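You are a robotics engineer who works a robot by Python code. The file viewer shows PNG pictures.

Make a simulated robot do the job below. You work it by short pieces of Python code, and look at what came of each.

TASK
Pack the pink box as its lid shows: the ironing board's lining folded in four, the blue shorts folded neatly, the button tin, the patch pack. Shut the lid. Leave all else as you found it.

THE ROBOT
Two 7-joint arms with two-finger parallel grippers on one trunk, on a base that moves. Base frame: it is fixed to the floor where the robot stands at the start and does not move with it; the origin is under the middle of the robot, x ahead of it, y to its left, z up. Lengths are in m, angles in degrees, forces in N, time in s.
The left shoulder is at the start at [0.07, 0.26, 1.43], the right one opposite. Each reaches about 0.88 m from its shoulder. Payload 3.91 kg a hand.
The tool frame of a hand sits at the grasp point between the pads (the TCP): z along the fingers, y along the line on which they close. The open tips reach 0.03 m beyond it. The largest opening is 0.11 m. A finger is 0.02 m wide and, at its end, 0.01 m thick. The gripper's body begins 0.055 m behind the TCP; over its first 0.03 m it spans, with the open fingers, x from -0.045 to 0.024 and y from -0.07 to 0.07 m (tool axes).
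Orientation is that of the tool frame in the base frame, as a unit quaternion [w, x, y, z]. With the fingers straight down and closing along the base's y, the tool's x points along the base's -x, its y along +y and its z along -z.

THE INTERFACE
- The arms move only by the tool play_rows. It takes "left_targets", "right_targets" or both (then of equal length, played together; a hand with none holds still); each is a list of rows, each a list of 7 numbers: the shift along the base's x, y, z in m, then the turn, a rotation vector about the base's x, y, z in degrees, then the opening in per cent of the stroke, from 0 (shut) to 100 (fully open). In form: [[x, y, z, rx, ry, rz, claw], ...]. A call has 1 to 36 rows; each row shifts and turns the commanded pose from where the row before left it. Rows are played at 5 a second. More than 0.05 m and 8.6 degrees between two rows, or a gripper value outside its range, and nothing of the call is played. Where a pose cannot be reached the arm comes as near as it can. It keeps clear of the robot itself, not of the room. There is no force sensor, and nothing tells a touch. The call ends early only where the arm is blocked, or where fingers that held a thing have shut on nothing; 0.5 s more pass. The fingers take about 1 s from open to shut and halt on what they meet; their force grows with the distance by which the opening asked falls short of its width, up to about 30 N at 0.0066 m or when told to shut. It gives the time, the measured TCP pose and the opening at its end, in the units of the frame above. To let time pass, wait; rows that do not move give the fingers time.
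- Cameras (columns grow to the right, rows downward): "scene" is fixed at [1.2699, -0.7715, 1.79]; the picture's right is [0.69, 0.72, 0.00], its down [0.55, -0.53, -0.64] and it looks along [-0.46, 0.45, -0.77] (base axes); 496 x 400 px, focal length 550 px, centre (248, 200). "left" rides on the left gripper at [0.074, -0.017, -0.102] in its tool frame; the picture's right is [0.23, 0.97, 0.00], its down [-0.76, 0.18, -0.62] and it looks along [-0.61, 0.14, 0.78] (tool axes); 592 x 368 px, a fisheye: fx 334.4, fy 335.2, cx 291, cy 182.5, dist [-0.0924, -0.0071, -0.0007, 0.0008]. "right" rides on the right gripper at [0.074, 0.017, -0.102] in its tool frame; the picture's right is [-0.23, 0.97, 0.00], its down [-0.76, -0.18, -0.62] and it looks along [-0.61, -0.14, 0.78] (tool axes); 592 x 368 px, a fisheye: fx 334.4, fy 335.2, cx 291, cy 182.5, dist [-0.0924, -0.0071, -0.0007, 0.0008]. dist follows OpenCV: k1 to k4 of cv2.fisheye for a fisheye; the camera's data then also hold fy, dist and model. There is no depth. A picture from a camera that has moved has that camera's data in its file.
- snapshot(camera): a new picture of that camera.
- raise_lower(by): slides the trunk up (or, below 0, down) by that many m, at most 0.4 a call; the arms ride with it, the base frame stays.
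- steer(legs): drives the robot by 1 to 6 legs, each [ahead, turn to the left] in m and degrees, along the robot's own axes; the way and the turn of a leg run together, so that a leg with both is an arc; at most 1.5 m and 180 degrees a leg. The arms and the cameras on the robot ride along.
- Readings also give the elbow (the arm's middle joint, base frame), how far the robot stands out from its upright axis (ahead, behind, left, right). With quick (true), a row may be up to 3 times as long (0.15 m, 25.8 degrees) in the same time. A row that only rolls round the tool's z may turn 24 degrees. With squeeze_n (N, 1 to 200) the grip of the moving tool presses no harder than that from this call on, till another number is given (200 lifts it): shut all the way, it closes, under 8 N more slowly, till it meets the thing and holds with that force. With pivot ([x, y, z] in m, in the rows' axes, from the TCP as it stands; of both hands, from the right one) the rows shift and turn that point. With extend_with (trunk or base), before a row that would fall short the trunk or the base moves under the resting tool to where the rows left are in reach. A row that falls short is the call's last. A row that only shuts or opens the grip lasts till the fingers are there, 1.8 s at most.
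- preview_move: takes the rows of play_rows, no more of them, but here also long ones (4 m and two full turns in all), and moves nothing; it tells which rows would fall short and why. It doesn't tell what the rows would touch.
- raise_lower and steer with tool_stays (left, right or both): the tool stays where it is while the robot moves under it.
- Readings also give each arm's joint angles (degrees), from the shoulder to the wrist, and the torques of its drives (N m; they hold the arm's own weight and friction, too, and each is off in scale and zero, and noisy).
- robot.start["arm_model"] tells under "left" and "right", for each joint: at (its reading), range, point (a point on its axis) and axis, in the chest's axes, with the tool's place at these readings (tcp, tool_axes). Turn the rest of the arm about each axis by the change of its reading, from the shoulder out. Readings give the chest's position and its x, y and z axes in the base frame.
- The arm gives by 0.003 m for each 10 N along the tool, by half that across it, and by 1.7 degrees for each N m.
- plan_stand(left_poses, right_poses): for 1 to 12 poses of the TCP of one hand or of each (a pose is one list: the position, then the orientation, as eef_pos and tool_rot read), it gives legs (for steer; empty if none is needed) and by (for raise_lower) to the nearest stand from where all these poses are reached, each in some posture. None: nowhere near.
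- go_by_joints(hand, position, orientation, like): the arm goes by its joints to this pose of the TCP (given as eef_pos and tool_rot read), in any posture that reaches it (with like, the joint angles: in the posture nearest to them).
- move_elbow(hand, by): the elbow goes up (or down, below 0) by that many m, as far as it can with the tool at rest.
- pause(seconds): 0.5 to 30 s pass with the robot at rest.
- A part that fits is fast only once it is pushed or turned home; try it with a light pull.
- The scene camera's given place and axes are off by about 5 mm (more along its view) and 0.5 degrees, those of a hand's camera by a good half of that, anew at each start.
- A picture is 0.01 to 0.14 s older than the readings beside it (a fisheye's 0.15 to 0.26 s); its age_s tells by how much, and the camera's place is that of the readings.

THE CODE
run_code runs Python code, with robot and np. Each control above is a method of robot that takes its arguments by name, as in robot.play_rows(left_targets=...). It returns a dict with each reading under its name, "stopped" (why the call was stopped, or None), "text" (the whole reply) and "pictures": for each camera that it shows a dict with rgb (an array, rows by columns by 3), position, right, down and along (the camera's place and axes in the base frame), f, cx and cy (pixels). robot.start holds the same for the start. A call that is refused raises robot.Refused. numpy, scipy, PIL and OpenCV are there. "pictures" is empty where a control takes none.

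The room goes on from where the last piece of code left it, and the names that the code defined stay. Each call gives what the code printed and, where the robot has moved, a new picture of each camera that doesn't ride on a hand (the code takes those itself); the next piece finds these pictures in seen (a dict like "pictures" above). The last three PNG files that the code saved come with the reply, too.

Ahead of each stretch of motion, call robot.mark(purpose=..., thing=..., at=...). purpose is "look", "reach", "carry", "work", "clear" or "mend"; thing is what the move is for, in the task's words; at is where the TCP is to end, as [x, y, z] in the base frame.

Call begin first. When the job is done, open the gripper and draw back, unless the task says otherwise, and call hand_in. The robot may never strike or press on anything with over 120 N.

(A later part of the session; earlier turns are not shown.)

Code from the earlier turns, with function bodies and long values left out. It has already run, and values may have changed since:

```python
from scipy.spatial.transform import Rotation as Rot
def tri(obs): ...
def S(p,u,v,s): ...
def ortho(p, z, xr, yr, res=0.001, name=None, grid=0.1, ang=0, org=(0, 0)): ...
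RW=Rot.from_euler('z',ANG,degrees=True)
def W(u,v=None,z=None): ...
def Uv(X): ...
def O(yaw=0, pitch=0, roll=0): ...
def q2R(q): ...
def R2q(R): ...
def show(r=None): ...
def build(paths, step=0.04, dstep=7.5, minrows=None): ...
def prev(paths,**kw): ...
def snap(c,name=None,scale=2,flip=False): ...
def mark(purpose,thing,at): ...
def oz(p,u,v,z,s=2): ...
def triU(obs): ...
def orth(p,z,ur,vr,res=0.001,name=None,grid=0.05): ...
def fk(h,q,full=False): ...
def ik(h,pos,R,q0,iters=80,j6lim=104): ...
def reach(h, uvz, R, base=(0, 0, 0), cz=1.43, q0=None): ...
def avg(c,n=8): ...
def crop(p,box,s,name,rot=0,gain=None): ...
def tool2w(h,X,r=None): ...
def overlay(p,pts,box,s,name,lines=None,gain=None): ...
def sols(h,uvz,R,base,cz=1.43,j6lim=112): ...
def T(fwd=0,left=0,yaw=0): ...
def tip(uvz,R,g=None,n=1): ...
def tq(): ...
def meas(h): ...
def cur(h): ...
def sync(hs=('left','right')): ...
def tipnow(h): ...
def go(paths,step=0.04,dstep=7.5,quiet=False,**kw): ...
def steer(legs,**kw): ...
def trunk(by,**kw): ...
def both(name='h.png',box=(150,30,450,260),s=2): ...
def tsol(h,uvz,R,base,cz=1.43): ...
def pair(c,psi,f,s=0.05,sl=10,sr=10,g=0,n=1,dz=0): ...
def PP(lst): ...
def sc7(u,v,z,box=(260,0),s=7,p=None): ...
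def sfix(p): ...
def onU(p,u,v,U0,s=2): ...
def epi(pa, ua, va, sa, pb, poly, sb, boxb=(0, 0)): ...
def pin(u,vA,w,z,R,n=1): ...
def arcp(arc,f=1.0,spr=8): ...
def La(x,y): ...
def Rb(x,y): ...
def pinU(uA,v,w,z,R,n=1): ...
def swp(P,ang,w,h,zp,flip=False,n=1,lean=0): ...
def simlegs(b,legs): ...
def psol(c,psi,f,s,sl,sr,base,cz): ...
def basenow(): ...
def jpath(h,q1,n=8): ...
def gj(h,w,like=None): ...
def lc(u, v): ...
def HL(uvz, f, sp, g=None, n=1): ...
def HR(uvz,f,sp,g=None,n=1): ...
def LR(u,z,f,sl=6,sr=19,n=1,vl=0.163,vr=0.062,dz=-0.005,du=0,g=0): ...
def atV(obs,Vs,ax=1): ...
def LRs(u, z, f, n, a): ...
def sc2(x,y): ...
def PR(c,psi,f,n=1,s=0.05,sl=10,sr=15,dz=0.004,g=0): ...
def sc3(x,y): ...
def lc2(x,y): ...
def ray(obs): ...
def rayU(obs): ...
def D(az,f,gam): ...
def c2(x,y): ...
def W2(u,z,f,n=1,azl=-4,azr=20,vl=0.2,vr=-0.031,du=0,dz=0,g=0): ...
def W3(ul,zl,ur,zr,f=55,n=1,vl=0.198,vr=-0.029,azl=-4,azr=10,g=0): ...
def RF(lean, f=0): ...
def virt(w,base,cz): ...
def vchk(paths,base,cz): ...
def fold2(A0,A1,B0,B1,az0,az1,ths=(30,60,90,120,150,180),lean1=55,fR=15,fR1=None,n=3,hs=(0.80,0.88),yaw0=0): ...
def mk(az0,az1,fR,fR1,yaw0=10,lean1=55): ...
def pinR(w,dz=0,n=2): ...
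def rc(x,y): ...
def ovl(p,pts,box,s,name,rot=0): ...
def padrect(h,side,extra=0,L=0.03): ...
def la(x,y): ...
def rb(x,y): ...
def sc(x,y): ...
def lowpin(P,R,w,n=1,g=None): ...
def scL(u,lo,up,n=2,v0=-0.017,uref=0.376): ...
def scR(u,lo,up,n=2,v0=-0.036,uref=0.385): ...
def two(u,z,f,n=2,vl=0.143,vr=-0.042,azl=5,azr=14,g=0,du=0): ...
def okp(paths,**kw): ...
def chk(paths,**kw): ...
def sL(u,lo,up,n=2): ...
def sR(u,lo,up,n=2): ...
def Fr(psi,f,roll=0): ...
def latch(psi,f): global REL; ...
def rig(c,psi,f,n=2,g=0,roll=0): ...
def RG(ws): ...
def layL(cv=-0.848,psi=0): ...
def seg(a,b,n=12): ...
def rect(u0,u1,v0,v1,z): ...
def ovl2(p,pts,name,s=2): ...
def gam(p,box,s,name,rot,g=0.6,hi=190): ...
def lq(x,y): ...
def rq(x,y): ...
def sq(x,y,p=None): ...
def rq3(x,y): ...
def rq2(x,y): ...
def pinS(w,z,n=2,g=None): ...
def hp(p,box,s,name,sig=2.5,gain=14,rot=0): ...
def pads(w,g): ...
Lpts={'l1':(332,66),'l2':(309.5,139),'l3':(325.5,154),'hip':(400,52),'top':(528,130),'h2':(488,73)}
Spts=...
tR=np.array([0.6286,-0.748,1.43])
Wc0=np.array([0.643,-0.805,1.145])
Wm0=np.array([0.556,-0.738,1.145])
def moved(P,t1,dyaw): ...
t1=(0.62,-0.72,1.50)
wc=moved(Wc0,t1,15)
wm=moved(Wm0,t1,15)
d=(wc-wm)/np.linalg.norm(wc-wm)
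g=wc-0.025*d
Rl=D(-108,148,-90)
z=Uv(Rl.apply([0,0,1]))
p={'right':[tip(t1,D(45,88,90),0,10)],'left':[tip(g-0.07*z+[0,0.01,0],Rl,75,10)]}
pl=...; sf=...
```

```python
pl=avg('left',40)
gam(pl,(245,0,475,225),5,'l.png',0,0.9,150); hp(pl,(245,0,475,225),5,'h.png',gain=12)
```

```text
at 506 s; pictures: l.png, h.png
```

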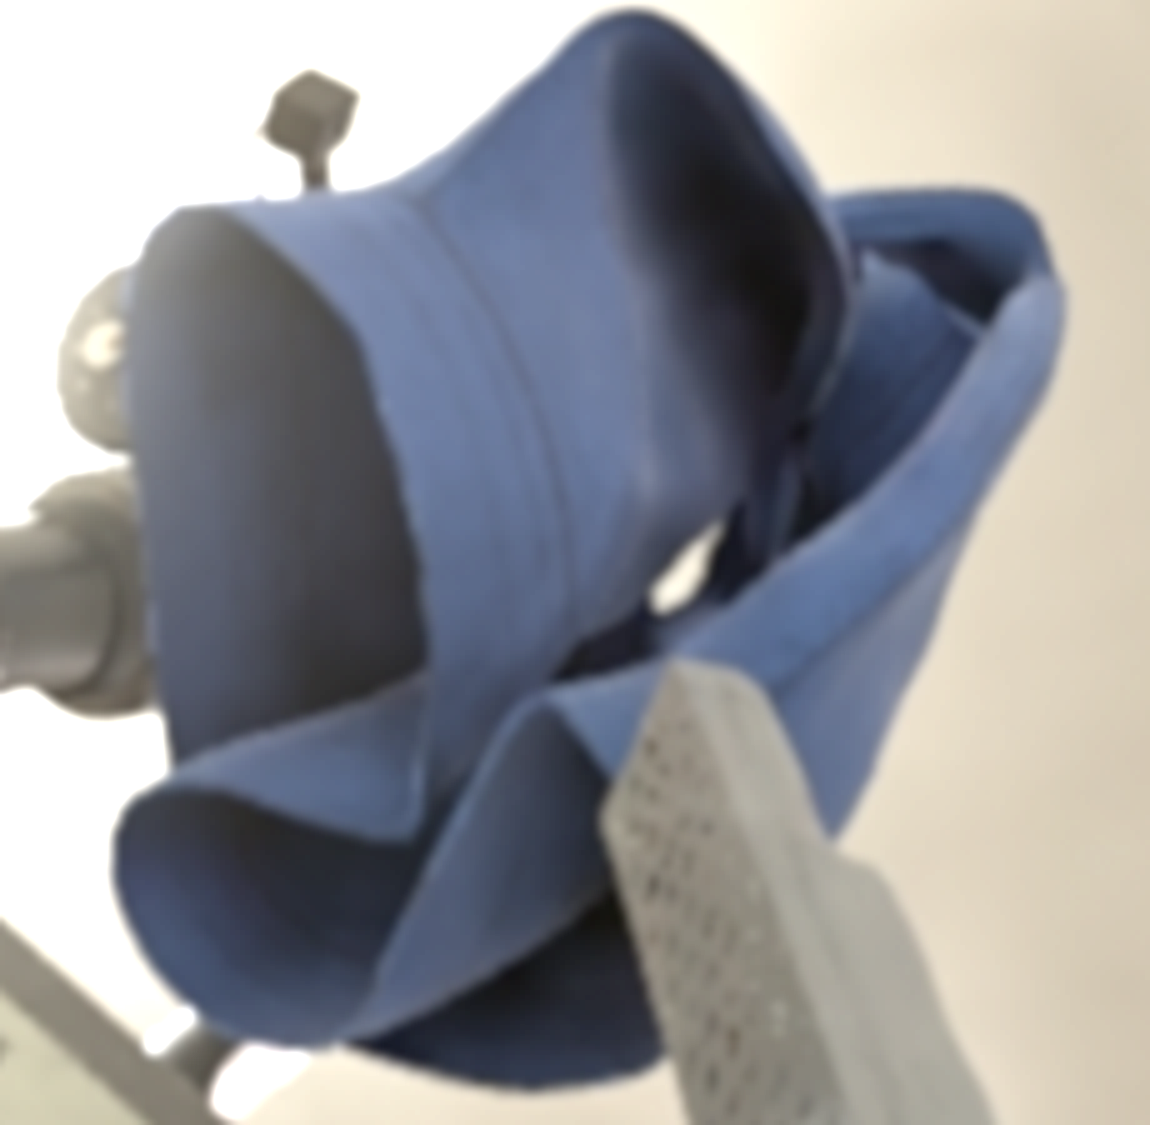

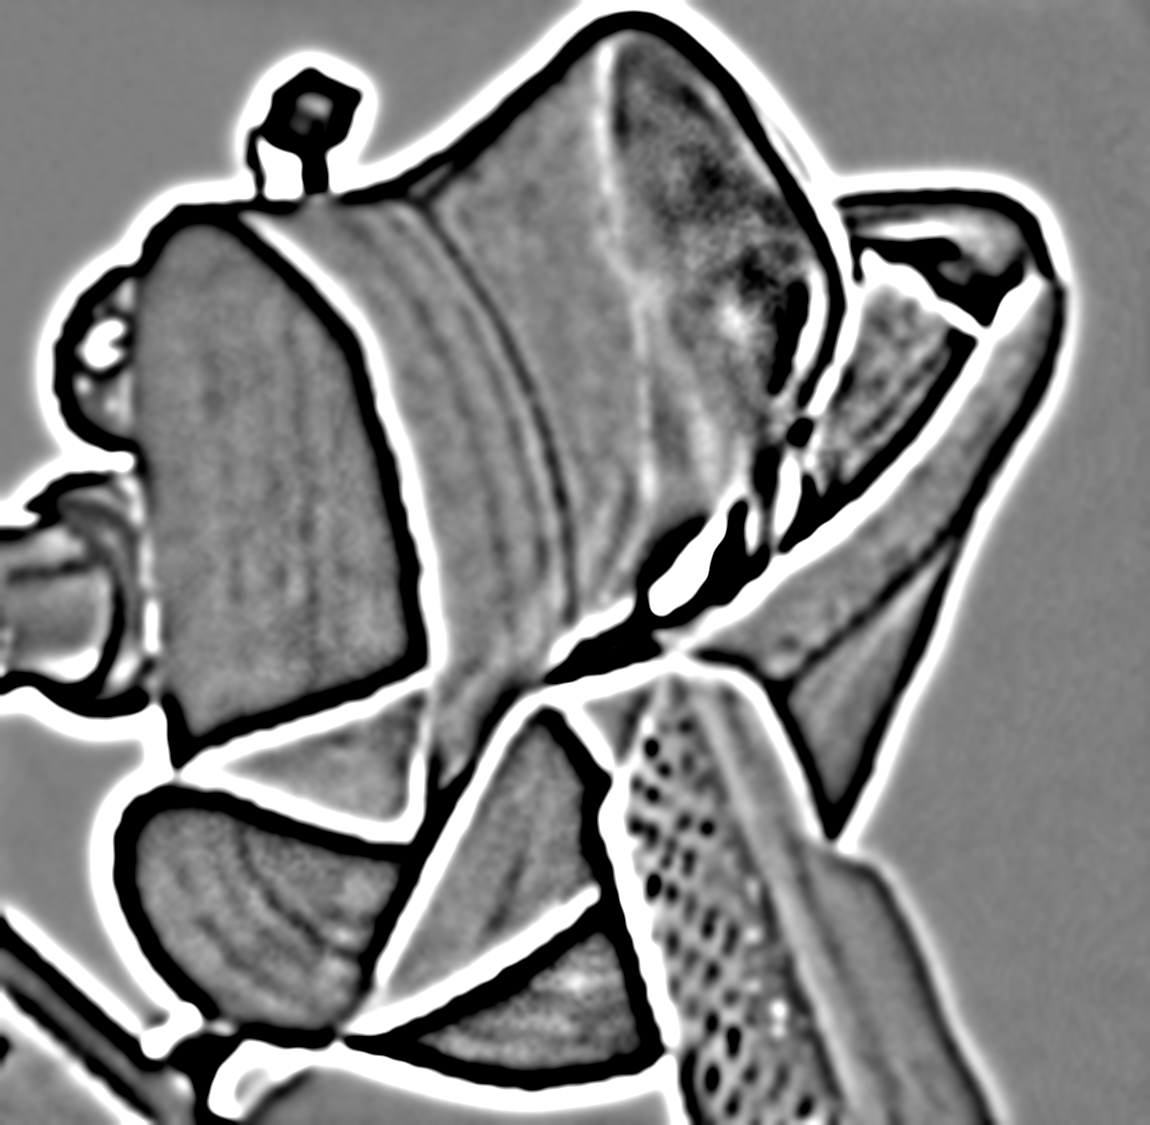

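```python
def lp(x,y): return (245+x/5,y/5)
tr={'W2':(190,212),'o1':(130,330),'o2':(145,550),'o3':(172,770),'i1':(360,340),'i2':(430,670),'i3':(410,832),'i4':(200,790),'i5':(118,860),'i6':(200,1010),'i7':(350,1030),'i8':(450,830),'W1':(545,700),'o6':(610,770),'o5':(660,1060),'o4':(530,1088)}
print(triU([S(pl,*lp(190,212),1),S(sf,300+515/5,680/5,1)]))
print(triU([S(pl,*lp(118,860),1),S(sf,300+270/5,590/5,1)]), triU([S(pl,*lp(160,980),1),S(sf,300+230/5,575/5,1)]))
for k,v in tr.items():
    u_,v_=lp(*v); print(k,[np.round(oz(pl,2*u_,2*v_,zz)[:2],3).tolist() for zz in (1.20,1.215,1.23)])
print('cam',Uv(np.array(pl['position'])))
```

```text
(array([ 0.6378, -0.7724,  1.2144]), [0.0042, 0.0042])
(array([ 0.5632, -0.7263,  1.2017]), [0.0014, 0.0014]) (array([ 0.5529, -0.712 ,  1.1974]), [0.0042, 0.0042])
W2 [[0.649, -0.764], [0.642, -0.771], [0.636, -0.778]]
o1 [[0.631, -0.763], [0.623, -0.77], [0.615, -0.777]]
o2 [[0.608, -0.746], [0.598, -0.751], [0.587, -0.757]]
o3 [[0.585, -0.726], [0.573, -0.73], [0.56, -0.734]]
i1 [[0.649, -0.737], [0.643, -0.742], [0.636, -0.747]]
i2 [[0.623, -0.708], [0.614, -0.71], [0.605, -0.712]]
i3 [[0.604, -0.697], [0.593, -0.698], [0.583, -0.699]]
i4 [[0.586, -0.722], [0.573, -0.725], [0.561, -0.728]]
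i5 [[0.566, -0.725], [0.553, -0.729], [0.539, -0.733]]
i6 [[0.557, -0.703], [0.542, -0.705], [0.527, -0.707]]
i7 [[0.574, -0.686], [0.561, -0.686], [0.547, -0.686]]
i8 [[0.608, -0.693], [0.598, -0.694], [0.588, -0.695]]
W1 [[0.63, -0.695], [0.622, -0.696], [0.614, -0.697]]
o6 [[0.63, -0.684], [0.621, -0.684], [0.613, -0.684]]
o5 [[0.605, -0.655], [0.595, -0.653], [0.585, -0.65]]
o4 [[0.588, -0.664], [0.576, -0.662], [0.564, -0.66]]
cam [ 0.7216 -0.6832  1.032 ]
at 506 s; pictures: none, as the robot has not moved
```

```python
b,cz0=basenow()
def UP(azc,lean,tilt=0):
    # fingers up; closing axis along azimuth azc; camera on the corner-end side; lean>0: fingers point toward the corner end
    return RW*Rot.from_euler('z',azc+90,degrees=True)*Rot.from_euler('y',lean,degrees=True)*RW.inv()*D(-90,180-tilt,-90)
R_=UP(-82,15); print([np.round(Uv(R_.apply(e)),2) for e in np.eye(3)])
print(robot.start['arm_model']['left'])
for dz in (0,0.08):
  for cz in (1.43,1.33,1.23):
    print('dz',dz,'cz',cz,'R',sols('right',tip((0.62,-0.72,1.5+dz),D(45,88,90))[0],D(45,88,90),b,cz)[:1])
    for lean,tilt in ((0,0),(10,5),(20,0)):
        R_=UP(-82,lean,tilt); s=sols('left',tip((0.615,-0.715,1.24+dz),R_)[0],R_,b,cz,j6lim=116); print('   ',lean,tilt,s[:1])
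```

```text
[array([ 0.96,  0.13, -0.26]), array([-0.14,  0.99,  0.  ]), array([0.26, 0.04, 0.97])]
{'at': [35.01, -13.21, -20.84, 71.63, 5.25, -108.77, 19.49], 'range': [[-66.0, 170.0], [-23.0, 147.0], [-147.0, 147.0], [2.0, 144.0], [-84.0, 84.0], [-115.0, 115.0], [-172.0, 172.0]], 'point': [[0.0698, 0.188, 0.0001], [0.0698, 0.2603, 0.0001], [0.1332, 0.2344, -0.0904], [0.3034, 0.1631, -0.2829], [0.512, 0.0667, -0.2378], [0.5812, 0.0422, -0.2128], [0.5812, 0.0422, -0.2678]], 'axis': [[0.0, -1.0, 0.0001], [0.819, 0.0001, 0.5739], [-0.5587, 0.2287, 0.7972], [-0.4139, -0.9098, -0.0291], [-0.3037, 0.1079, 0.9466], [-0.3337, -0.9427, 0.0004], [-0.0004, 0.0006, 1.0]], 'slides': [False, False, False, False, False, False, False], 'tcp': [0.5813, 0.0421, -0.4028], 'tool_axes': [[-1.0, 0.0001, -0.0004], [0.0001, 1.0, -0.0006], [0.0004, -0.0006, -1.0]]}
dz 0 cz 1.43 R [([54, -22, -26, 128, 78, -107, -159], [0.44, -0.85, 1.25])]
    0 0 [([27, -11, -23, 49, -4, 102, -42], [0.36, -0.56, 1.11])]
    10 5 [([19, -10, -18, 63, -19, 85, -52], [0.32, -0.55, 1.09])]
    20 0 [([12, -17, -13, 70, -14, 77, -45], [0.27, -0.59, 1.08])]
dz 0 cz 1.33 R [([117, 30, -79, 122, -36, -32, 41], [0.42, -1.17, 1.49])]
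    0 0 [([24, -11, -24, 72, 5, 81, -34], [0.35, -0.56, 1.0])]
    10 5 [([17, -10, -22, 84, -1, 66, -38], [0.3, -0.55, 0.98])]
    20 0 [([12, -15, -24, 88, 10, 59, -32], [0.27, -0.58, 0.98])]
dz 0 cz 1.23 R [([113, 22, -52, 108, -60, -24, 38], [0.44, -1.13, 1.39])]
    0 0 [([26, -16, -13, 85, -18, 64, -48], [0.35, -0.59, 0.92])]
    10 5 [([19, -19, -9, 96, -22, 48, -47], [0.31, -0.6, 0.9])]
    20 0 [([18, -15, -28, 100, 12, 42, -35], [0.3, -0.59, 0.89])]
dz 0.08 cz 1.43 R [([66, -23, -22, 122, 70, -112, -147], [0.47, -0.85, 1.32])]
    0 0 [([24, -11, -24, 69, 6, 85, -34], [0.34, -0.56, 1.1])]
    10 5 [([17, -10, -22, 80, -1, 69, -38], [0.3, -0.55, 1.08])]
    20 0 [([12, -15, -23, 85, 8, 62, -32], [0.27, -0.58, 1.08])]
dz 0.08 cz 1.33 R [([110, 22, -52, 111, -60, -26, 38], [0.45, -1.13, 1.47])]
    0 0 [([26, -15, -14, 83, -17, 68, -48], [0.35, -0.58, 1.01])]
    10 5 [([20, -11, -23, 94, 1, 52, -37], [0.32, -0.56, 0.99])]
    20 0 [([16, -15, -27, 98, 12, 45, -34], [0.29, -0.58, 0.99])]
dz 0.08 cz 1.23 R [([128, 23, -63, 95, -52, -12, 39], [0.4, -1.12, 1.46])]
    0 0 [([31, -20, -10, 92, -19, 52, -47], [0.37, -0.61, 0.94])]
    10 5 [([25, -21, -11, 102, -16, 36, -44], [0.34, -0.62, 0.92])]
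    20 0 [([21, -23, -20, 107, 1, 30, -42], [0.31, -0.63, 0.92])]
at 506 s; pictures: none, as the robot has not moved
```

```python
plA=pl
Ru=UP(-82,10,0)
p={'left':[tip((0.635,-0.722,1.165),Ru,100,5)]}
print(chk({'left':p['left']+[tip((0.64,-0.722,1.24),Ru,100,3),tip((0.618,-0.724,1.24),Ru,100,3)]}))
mark('reach','blue shorts',(0.618,-0.724,1.21))
if chk(p):
    go(p)
    pl=avg('left',30); ps=avg('scene',12); sf=sfix(ps)
    gam(pl,(100,0,500,270),3,'l.png',0,0.8,170); gam(ps,(300,0,496,195),5,'s.png',0,0.75,220)
```

```text
12 rows: left hand would fall short: row 6, 10 (row 6: the arm would meet the robot's body; short by 0.003 m and 4.0 degrees; the last pose is in reach with the trunk moved by -0.1 m; with extend_with the robot looks for a place from which the rows are in reach)
False
6 rows: left hand would fall short: row 6 (row 6: the arm would meet the robot's body; short by 0.003 m and 4.0 degrees; the last pose is in reach with the trunk moved by -0.2 m; with extend_with the robot looks for a place from which the rows are in reach)
at 506 s; pictures: scene
```

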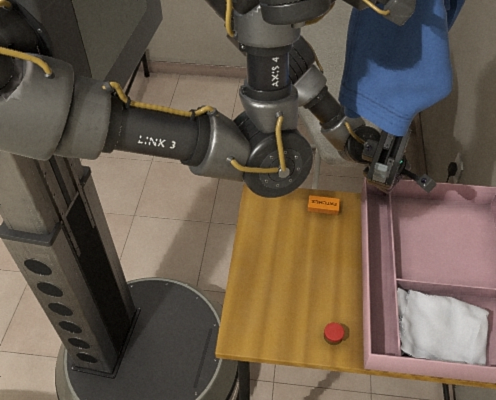

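```python
for sh in ((0,0,0),(0,0,0.04),(0,0.04,0.04),(0,0.04,0.08),(0.02,0.06,0.08),(0.03,0,0.05)):
    sh=np.array(sh); okR,t=okp({'right':[tip(np.array(t1)+sh,D(45,88,90),0,3)]})
    out=[]
    for lean,tilt in ((10,0),(10,8),(0,5)):
        R_=UP(-82,lean,tilt)
        ok,tt=okp({'left':[tip(np.array(q)+sh,R_,100,n) for q,n in (((0.635,-0.722,1.17),5),((0.64,-0.722,1.24),3),((0.618,-0.724,1.24),3))]})
        out.append('OK' if ok else tt[37:120])
    print(sh,okR,'' if okR else t[30:130],out)
```

```text
[0 0 0] True  ["row 6, 11 (row 6: the arm would meet the robot's body; short by 0.004 m and 7.0 deg", 'OK', 'row 2, 5 (row 2: joint 6 at its end (1 is at the shoulder); short by 0.006 m and 8.']
[0.   0.   0.04] True  ['OK', "row 12 (row 12: the arm would meet the robot's body; short by 0.007 m and 0.0 degre", 'OK']
[0.   0.04 0.04] False short: row 2, 3 (row 2: the arm would meet the robot's body; short by 0.008 m and 0.0 degrees; anoth ['OK', 'OK', 'OK']
[0.   0.04 0.08] True  ["row 9, 10, 11, 12 (row 9: the arm would meet the robot's body; short by 0.023 m and", 'OK', 'OK']
[0.02 0.06 0.08] False short: row 1, 2, 3 (row 1: the arm would meet the robot's body; short by 0.02 m and 0.0 degrees; ano ["row 9, 10, 11, 12 (row 9: the arm would meet the robot's body; short by 0.012 m and", 'OK', 'OK']
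[0.03 0.   0.05] False short: row 2, 3 (row 2: the arm would meet the robot's body; short by 0.017 m and 0.0 degrees; anoth ["row 11 (row 11: the arm would meet the robot's body; short by 0.005 m and 0.0 degre", 'OK', 'OK']
at 506 s; pictures: scene
```

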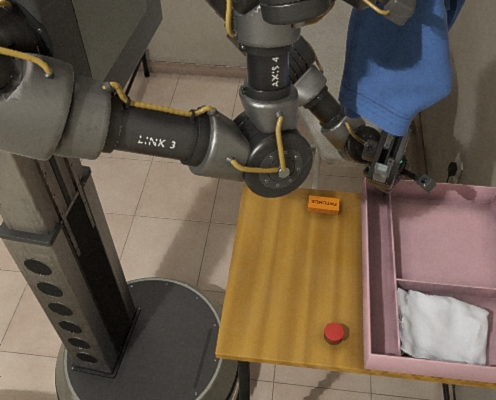

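```python
tr0=tipnow('right')
Ru=UP(-82,10,0)
p={'right':[tip((0.62,-0.72,1.54),D(45,88,90),0,6)],'left':[tip((0.635,-0.722,1.21),Ru,100,6)]}
mark('reach','blue shorts',(0.618,-0.724,1.25))
if chk(p):
    go(p)
    pl=avg('left',30); ps=avg('scene',12); sf=sfix(ps)
    gam(pl,(100,0,500,270),3,'l.png',0,0.8,170); gam(ps,(300,0,496,195),5,'s.png',0,0.75,220)
    dsh=np.array(tipnow('right'))-np.array(tr0); print(dsh)
```

```text
6 rows: every row is in reach
t 509.0 stopped None base [ 0.0838 -0.7156] -5.0 chest z 1.4295
  left UVz [ 0.6292 -0.7238  1.1804] ypr [-172.    10.  -179.6] w 0.1099 j [29.6, -11.8, -20.1, 38.6, -28.5, 103.5, -63.5] elb [ 0.3741 -0.5691  1.124 ]
  right UVz [ 0.5985 -0.7443  1.5421] ypr [135.1  -0.  -88. ] w 0.0037 j [61.2, -20.7, -26.1, 125.4, 76.3, -110.3, -151.8] elb [ 0.4616 -0.8634  1.286 ]
  tips [ 0.6343 -0.7229  1.2099] [ 0.6197 -0.7231  1.541 ] meas-cmd [array([-0.6, -1.1, -0.1]), array([-0.3, -3.1,  1.1])]
[-0.0011 -0.001   0.0411]
at 511 s; pictures: scene, l.png, s.png
```

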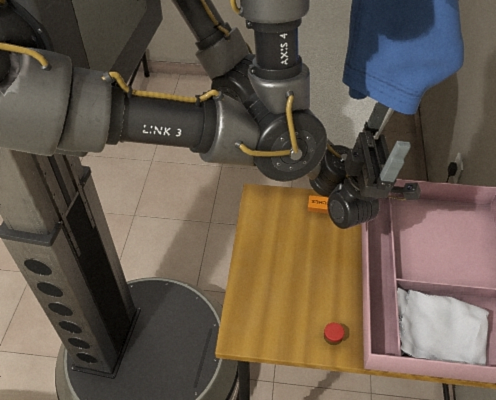

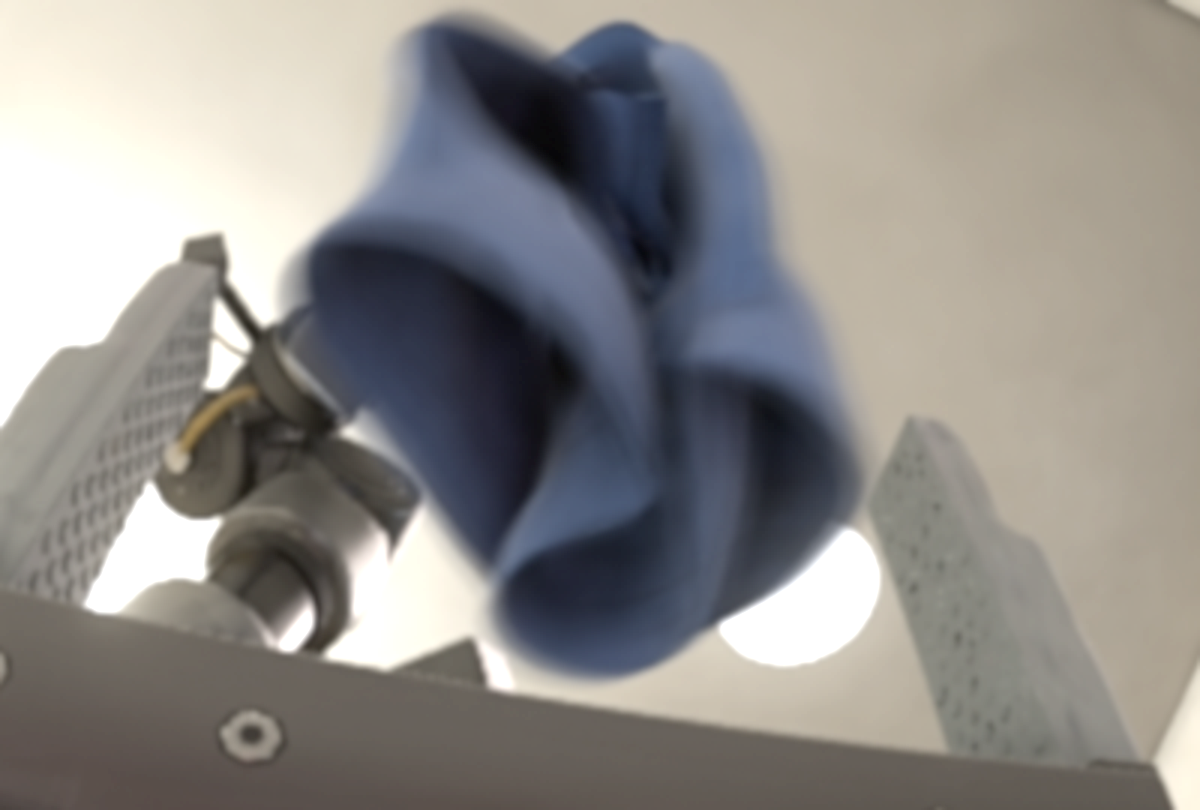

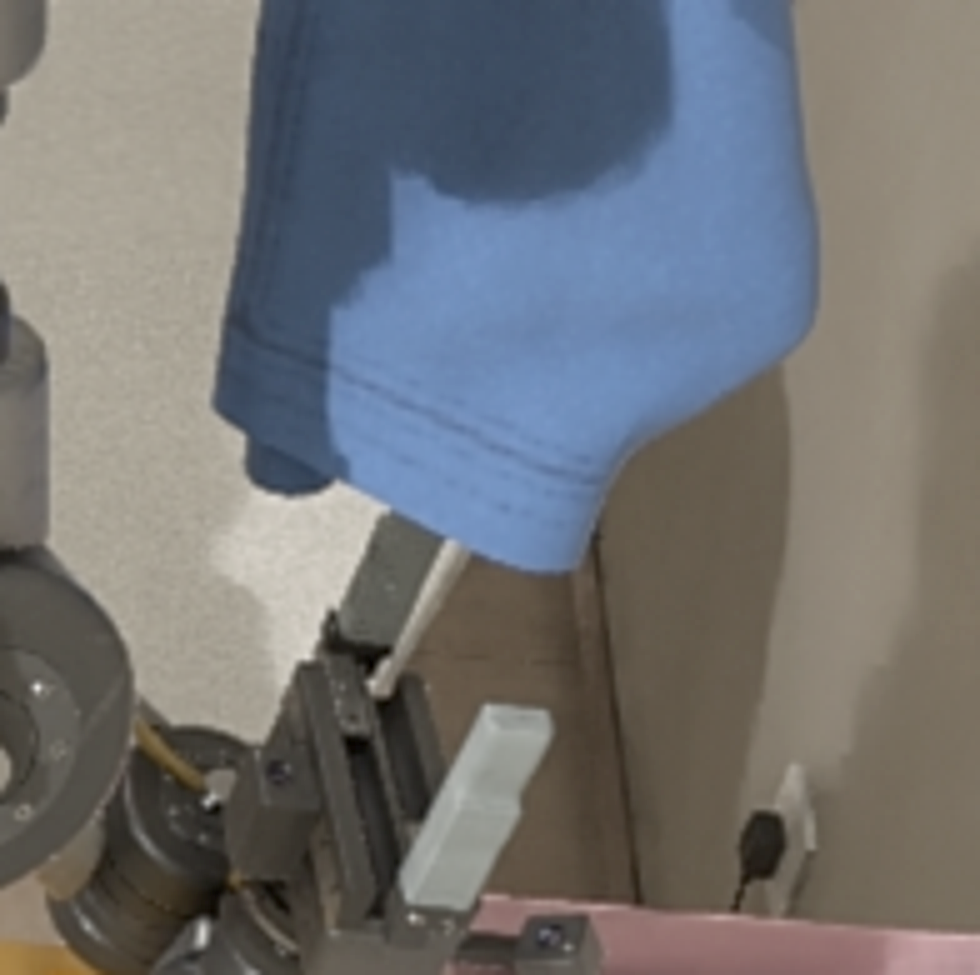

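```python
pl=avg('left',30); ps=avg('scene',12); sf=sfix(ps)
gam(pl,(160,0,420,240),4,'l.png',0,0.8,150); hp(pl,(160,0,420,240),4,'h.png',gain=10)
```

```text
at 511 s; pictures: l.png, h.png
```

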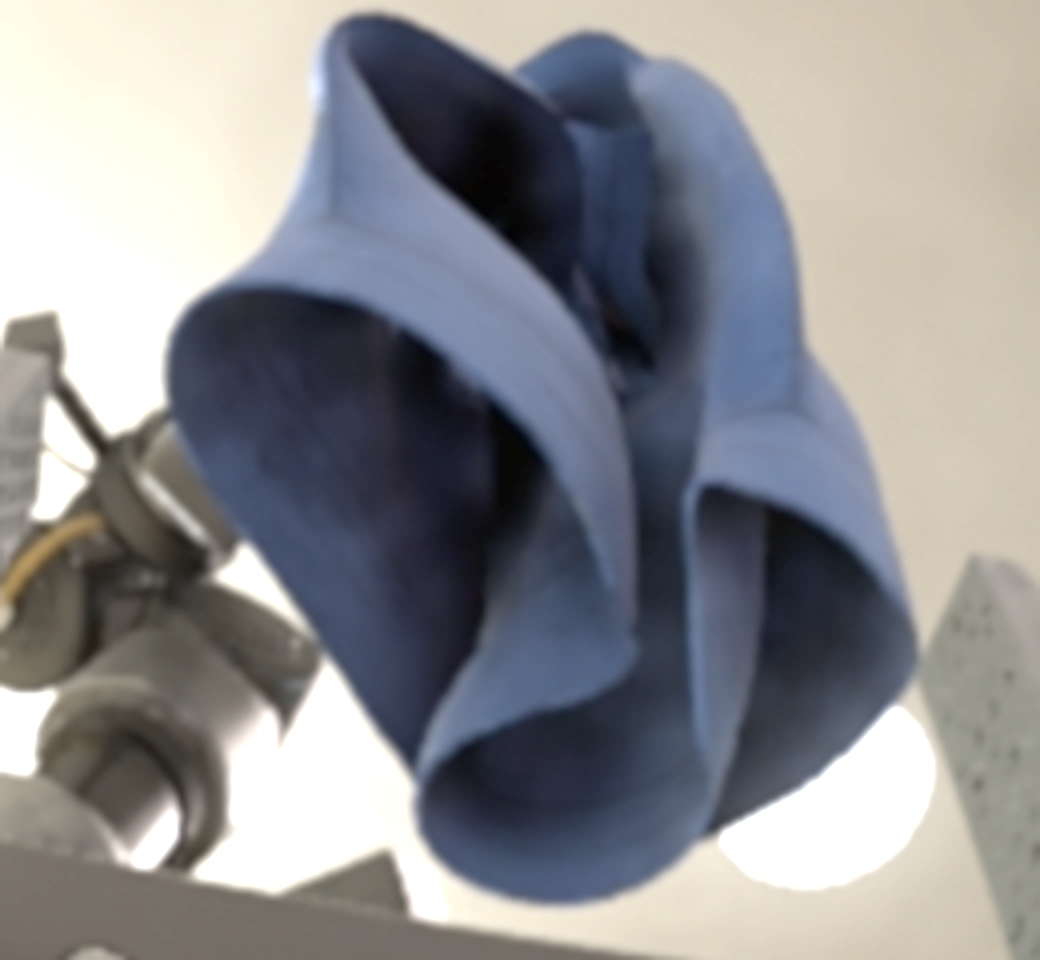

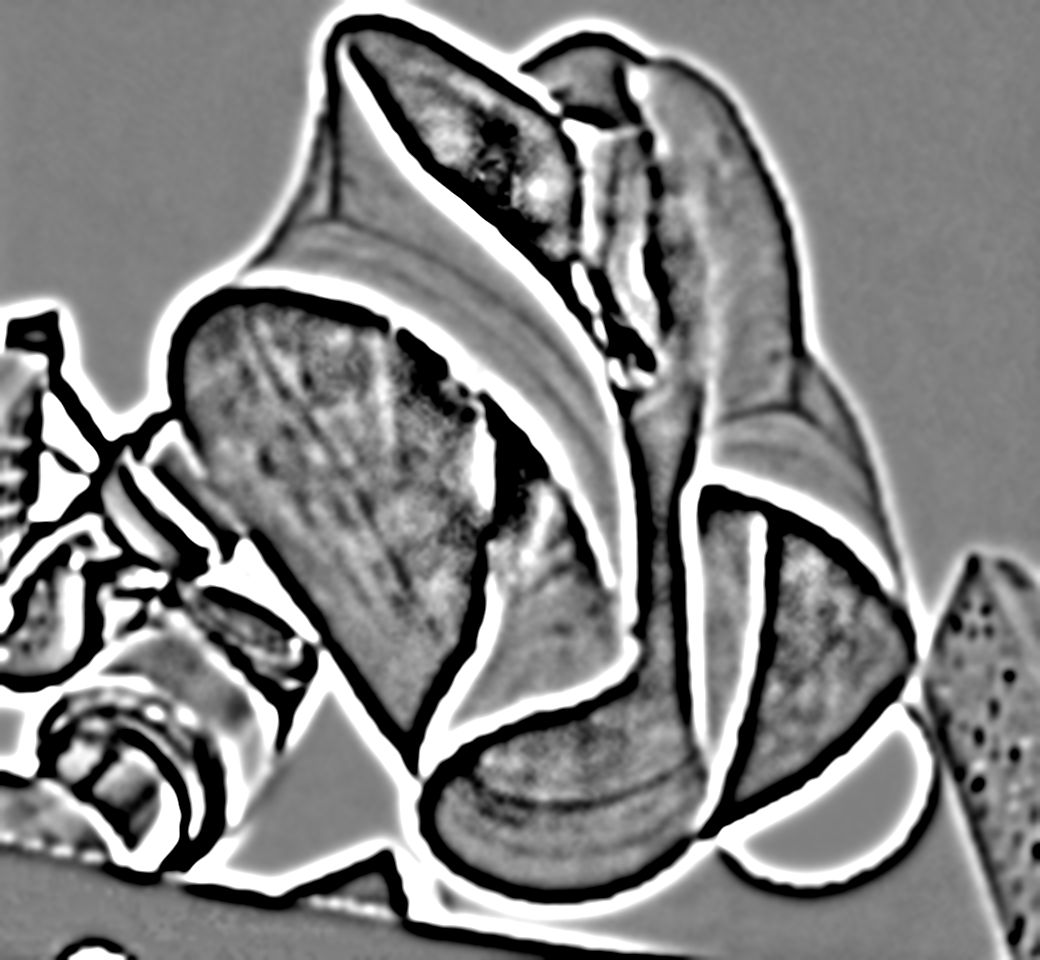

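```python
plB=pl
pA=dict(plA); pA['position']=np.array(plA['position'])+W(dsh)
def lq(x,y): return (160+x/4,y/4)
for k,a,b_ in (('pt',(545,698),(703,484)),('i3',(410,835),(636,662)),('seam2top',(428,203),(330,222)),('seam1top',(785,685),(795,405)),('hip2',(620,12),(360,15))):
    print(k,triU([S(pA,*lp(*a),1),S(plB,*lq(*b_),1)]))
print(triU([S(plB,*lq(215,292),1),S(sf,300+572/5,570/5,1)]))
for k,v in dict(a=(170,360),b=(215,292),c=(290,287),d=(400,325),e=(530,430),i3=(636,662),o=(240,530),o2=(415,780),pt=(703,484),s1=(800,508),f=(880,580),o5=(915,655),o4=(720,830),i7=(700,760)).items():
    u_,v_=lq(*v); print(k,[np.round(oz(plB,2*u_,2*v_,zz)[:2],3).tolist() for zz in (1.24,1.25,1.26)])
```

```text
pt (array([ 0.6317, -0.6959,  1.2374]), [0.0003, 0.0003])
i3 (array([ 0.5973, -0.699 ,  1.2501]), [0.0012, 0.0012])
seam2top (array([ 0.6597, -0.7499,  1.2664]), [0.0013, 0.0013])
seam1top (array([ 0.6364, -0.6751,  1.2749]), [0.0013, 0.0013])
hip2 (array([ 0.6938, -0.7494,  1.2846]), [0.0009, 0.0009])
(array([ 0.648 , -0.7644,  1.2497]), [0.0044, 0.0044])
a [[0.645, -0.769], [0.642, -0.771], [0.64, -0.774]]
b [[0.654, -0.763], [0.652, -0.765], [0.651, -0.767]]
c [[0.655, -0.753], [0.653, -0.754], [0.652, -0.756]]
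d [[0.651, -0.738], [0.648, -0.739], [0.646, -0.739]]
e [[0.637, -0.72], [0.634, -0.719], [0.631, -0.719]]
i3 [[0.603, -0.702], [0.599, -0.7], [0.594, -0.698]]
o [[0.62, -0.759], [0.617, -0.761], [0.613, -0.762]]
o2 [[0.582, -0.733], [0.576, -0.733], [0.57, -0.733]]
pt [[0.631, -0.696], [0.628, -0.694], [0.625, -0.691]]
s1 [[0.629, -0.681], [0.626, -0.678], [0.622, -0.675]]
f [[0.619, -0.667], [0.615, -0.663], [0.611, -0.66]]
o5 [[0.608, -0.659], [0.603, -0.655], [0.599, -0.65]]
o4 [[0.575, -0.685], [0.569, -0.682], [0.562, -0.679]]
i7 [[0.588, -0.69], [0.582, -0.687], [0.576, -0.685]]
at 511 s; pictures: none, as the robot has not moved
```

```python
def EL(e,l,z): return (e*0.966-l*0.259,e*0.259+l*0.966,z)
Rt=UP(-75,10,15); Ru=UP(-75,10,0)
print([np.round(Uv(Rt.apply(e)),2) for e in np.eye(3)])
sc1=[tip(EL(0.413,-0.828,1.222),Rt,100,3),tip(EL(0.417,-0.836,1.254),Rt,100,2),tip(EL(0.417,-0.869,1.254),Rt,100,3)]
sc2=[tip(EL(0.417,-0.868,1.275),Ru,100,3)]
chk({'left':sc1+sc2})
if chk({'left':sc1}):
    go({'left':sc1}); robot.pause(seconds=0.6)
    pl=avg('left',3); ps=avg('scene',3); sf=sfix(ps)
    gam(pl,(80,0,480,290),3,'l.png',0,0.8,170); gam(ps,(300,0,496,195),5,'s.png',0,0.75,220)
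```

```text
[array([ 0.95,  0.25, -0.17]), array([-0.21,  0.94,  0.25]), array([ 0.23, -0.21,  0.95])]
11 rows: left hand would fall short: row 9, 10, 11 (row 9: the arm would meet the robot's body; short by 0.007 m and 5.0 degrees; the last pose is in reach with the trunk moved by -0.1 m; with extend_with the robot looks for a place from which the rows are in reach)
8 rows: every row is in reach
t 513.1 stopped None base [ 0.0838 -0.7156] -5.0 chest z 1.4295
  left UVz [ 0.6209 -0.7264  1.2252] ypr [-164.9    9.9  165.5] w 0.1099 j [19.1, -8.6, -14.0, 66.6, -34.2, 73.4, -69.7] elb [ 0.3196 -0.5408  1.087 ]
  right UVz [ 0.5988 -0.7433  1.542 ] ypr [135.1  -0.  -88. ] w 0.0037 j [61.2, -20.7, -26.1, 125.4, 76.3, -110.4, -151.8] elb [ 0.4616 -0.8634  1.286 ]
  tips [ 0.6277 -0.7323  1.2538] [ 0.62   -0.722   1.5409] meas-cmd [array([-0.1, -1.1, -0.3]), array([ 0. , -2.1,  1. ])]
at 514 s; pictures: scene, l.png, s.png
```

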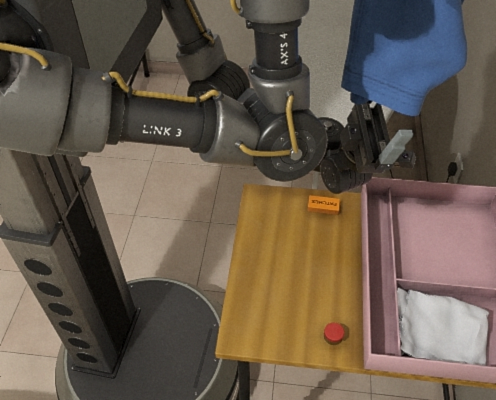

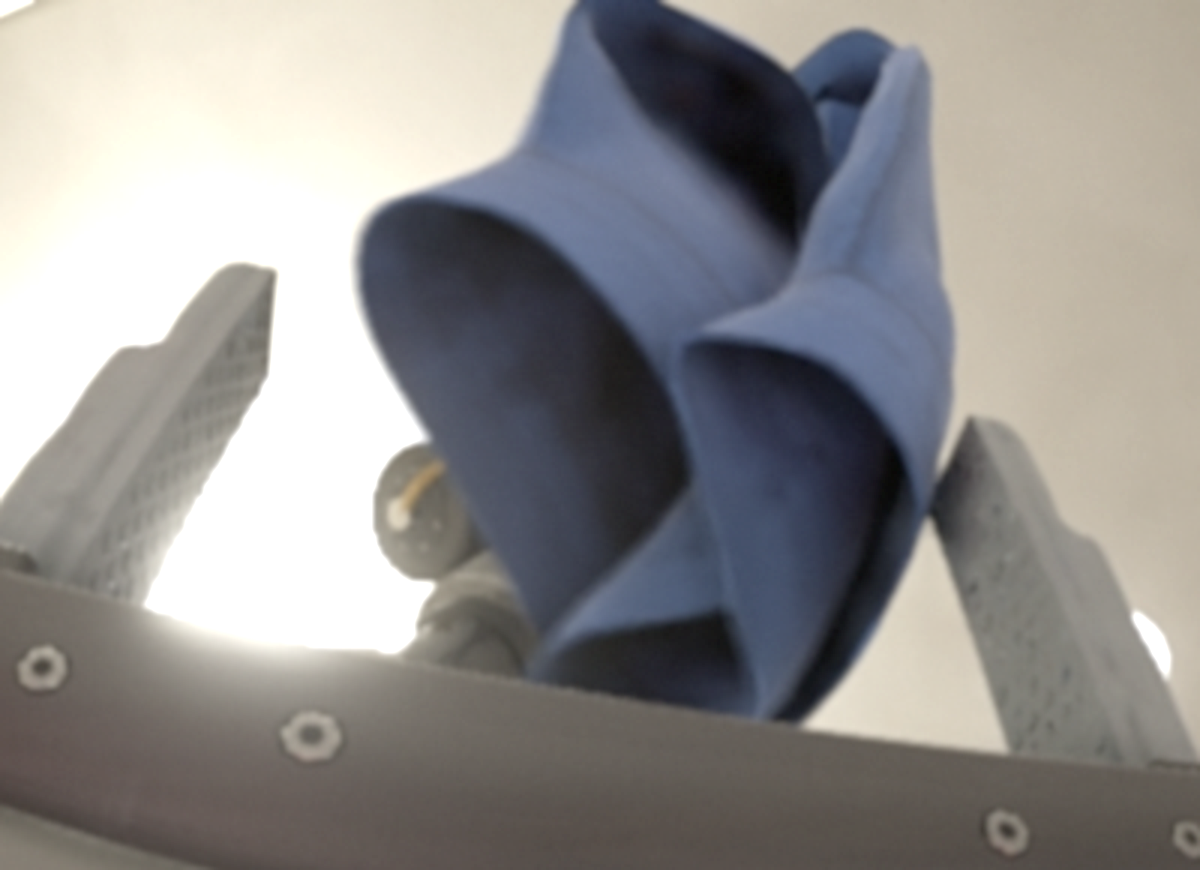

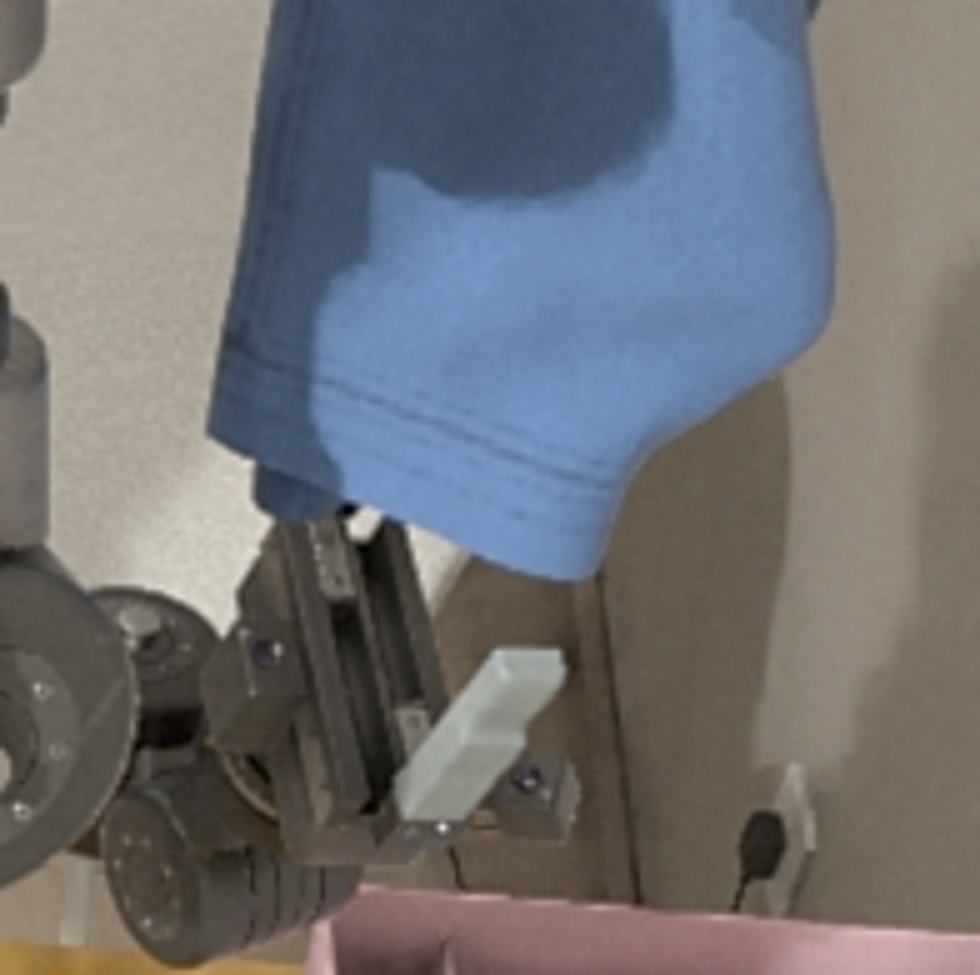

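```python
pl=avg('left',8)
def toEL(P): return np.round([P[0]*0.966+P[1]*0.259,-P[0]*0.259+P[1]*0.966,P[2]],3).tolist()
for k,v,zz in (('a',(358,260),1.252),('b',(410,197),1.25),('d',(540,235),1.25),('o',(440,450),1.255),('pt',(688,340),1.238),('s1',(800,355),1.243),('f',(890,440),1.248),('o5',(925,510),1.25),('i3',(725,612),1.25)):
    print(k,toEL(oz(pl,2*(80+v[0]/3),2*v[1]/3,zz)))
for tl in (0,4,8):
  for ln in (10,4,16):
    ok,t=okp({'left':[tip(EL(0.419,-0.869,1.274),UP(-75,ln,tl),100,3)]}); print(tl,ln,ok,'' if ok else t[37:130])
```

```text
a [0.425, -0.918, 1.252]
b [0.437, -0.91, 1.25]
d [0.437, -0.889, 1.25]
o [0.396, -0.898, 1.255]
pt [0.431, -0.863, 1.238]
s1 [0.433, -0.848, 1.243]
f [0.425, -0.832, 1.248]
o5 [0.416, -0.822, 1.25]
i3 [0.388, -0.845, 1.25]
0 10 False ow 1, 2, 3 (row 1: the arm would meet the robot's body; short by 0.006 m and 5.0 degrees; the
0 4 True 
0 16 False ow 1, 2, 3 (row 1: the arm would meet the robot's body; short by 0.007 m and 5.0 degrees; the
4 10 False ow 1, 2, 3 (row 1: the arm would meet the robot's body; short by 0.007 m and 4.0 degrees; the
4 4 True 
4 16 False ow 2, 3 (row 2: the arm would meet the robot's body; short by 0.007 m and 4.0 degrees; the la
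8 10 False ow 1, 2, 3 (row 1: the arm would meet the robot's body; short by 0.006 m and 2.0 degrees; the
8 4 True 
8 16 False ow 3 (row 3: the arm would meet the robot's body; short by 0.007 m and 3.0 degrees; the last
at 514 s; pictures: scene
```

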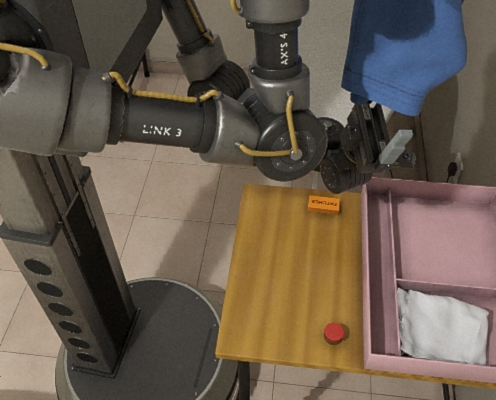

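```python
Ru=UP(-75,4,0)
p={'left':[tip(EL(0.415,-0.873,1.262),UP(-75,7,9),100,1),tip(EL(0.415,-0.872,1.276),Ru,100,2),tip(EL(0.415,-0.868,1.276),Ru,45,4)]}
if chk(p):
    go(p,quiet=True)
    pl=avg('left',3); gam(pl,(80,0,480,290),3,'l.png',0,0.8,170)
    go({'left':[tip(EL(0.415,-0.868,1.276),Ru,10,3),(None,None,0,1)]})
    pl=avg('left',3); ps=avg('scene',3); sf=sfix(ps)
    gam(pl,(80,0,480,290),3,'g.png',0,0.8,170); gam(ps,(300,0,496,195),5,'s.png',0,0.75,220)
```

```text
7 rows: every row is in reach
t 522.8 stopped None base [ 0.0838 -0.7156] -5.0 chest z 1.4295
  left UVz [ 0.6237 -0.7328  1.2452] ypr [-165.     4.  -179.7] w 0.0056 j [28.1, -11.8, -19.1, 53.5, -28.9, 93.9, -71.1] elb [ 0.3662 -0.5677  1.119 ]
  right UVz [ 0.599  -0.7436  1.5419] ypr [135.1  -0.  -88. ] w 0.0037 j [61.2, -20.7, -26.1, 125.4, 76.3, -110.4, -151.8] elb [ 0.4616 -0.8634  1.286 ]
  tips [ 0.6257 -0.7322  1.2751] [ 0.6202 -0.7223  1.5408] meas-cmd [array([ 0. , -1.3, -0.9]), array([ 0.2, -2.4,  0.9])]
at 523 s; pictures: scene, l.png, g.png, s.png
```

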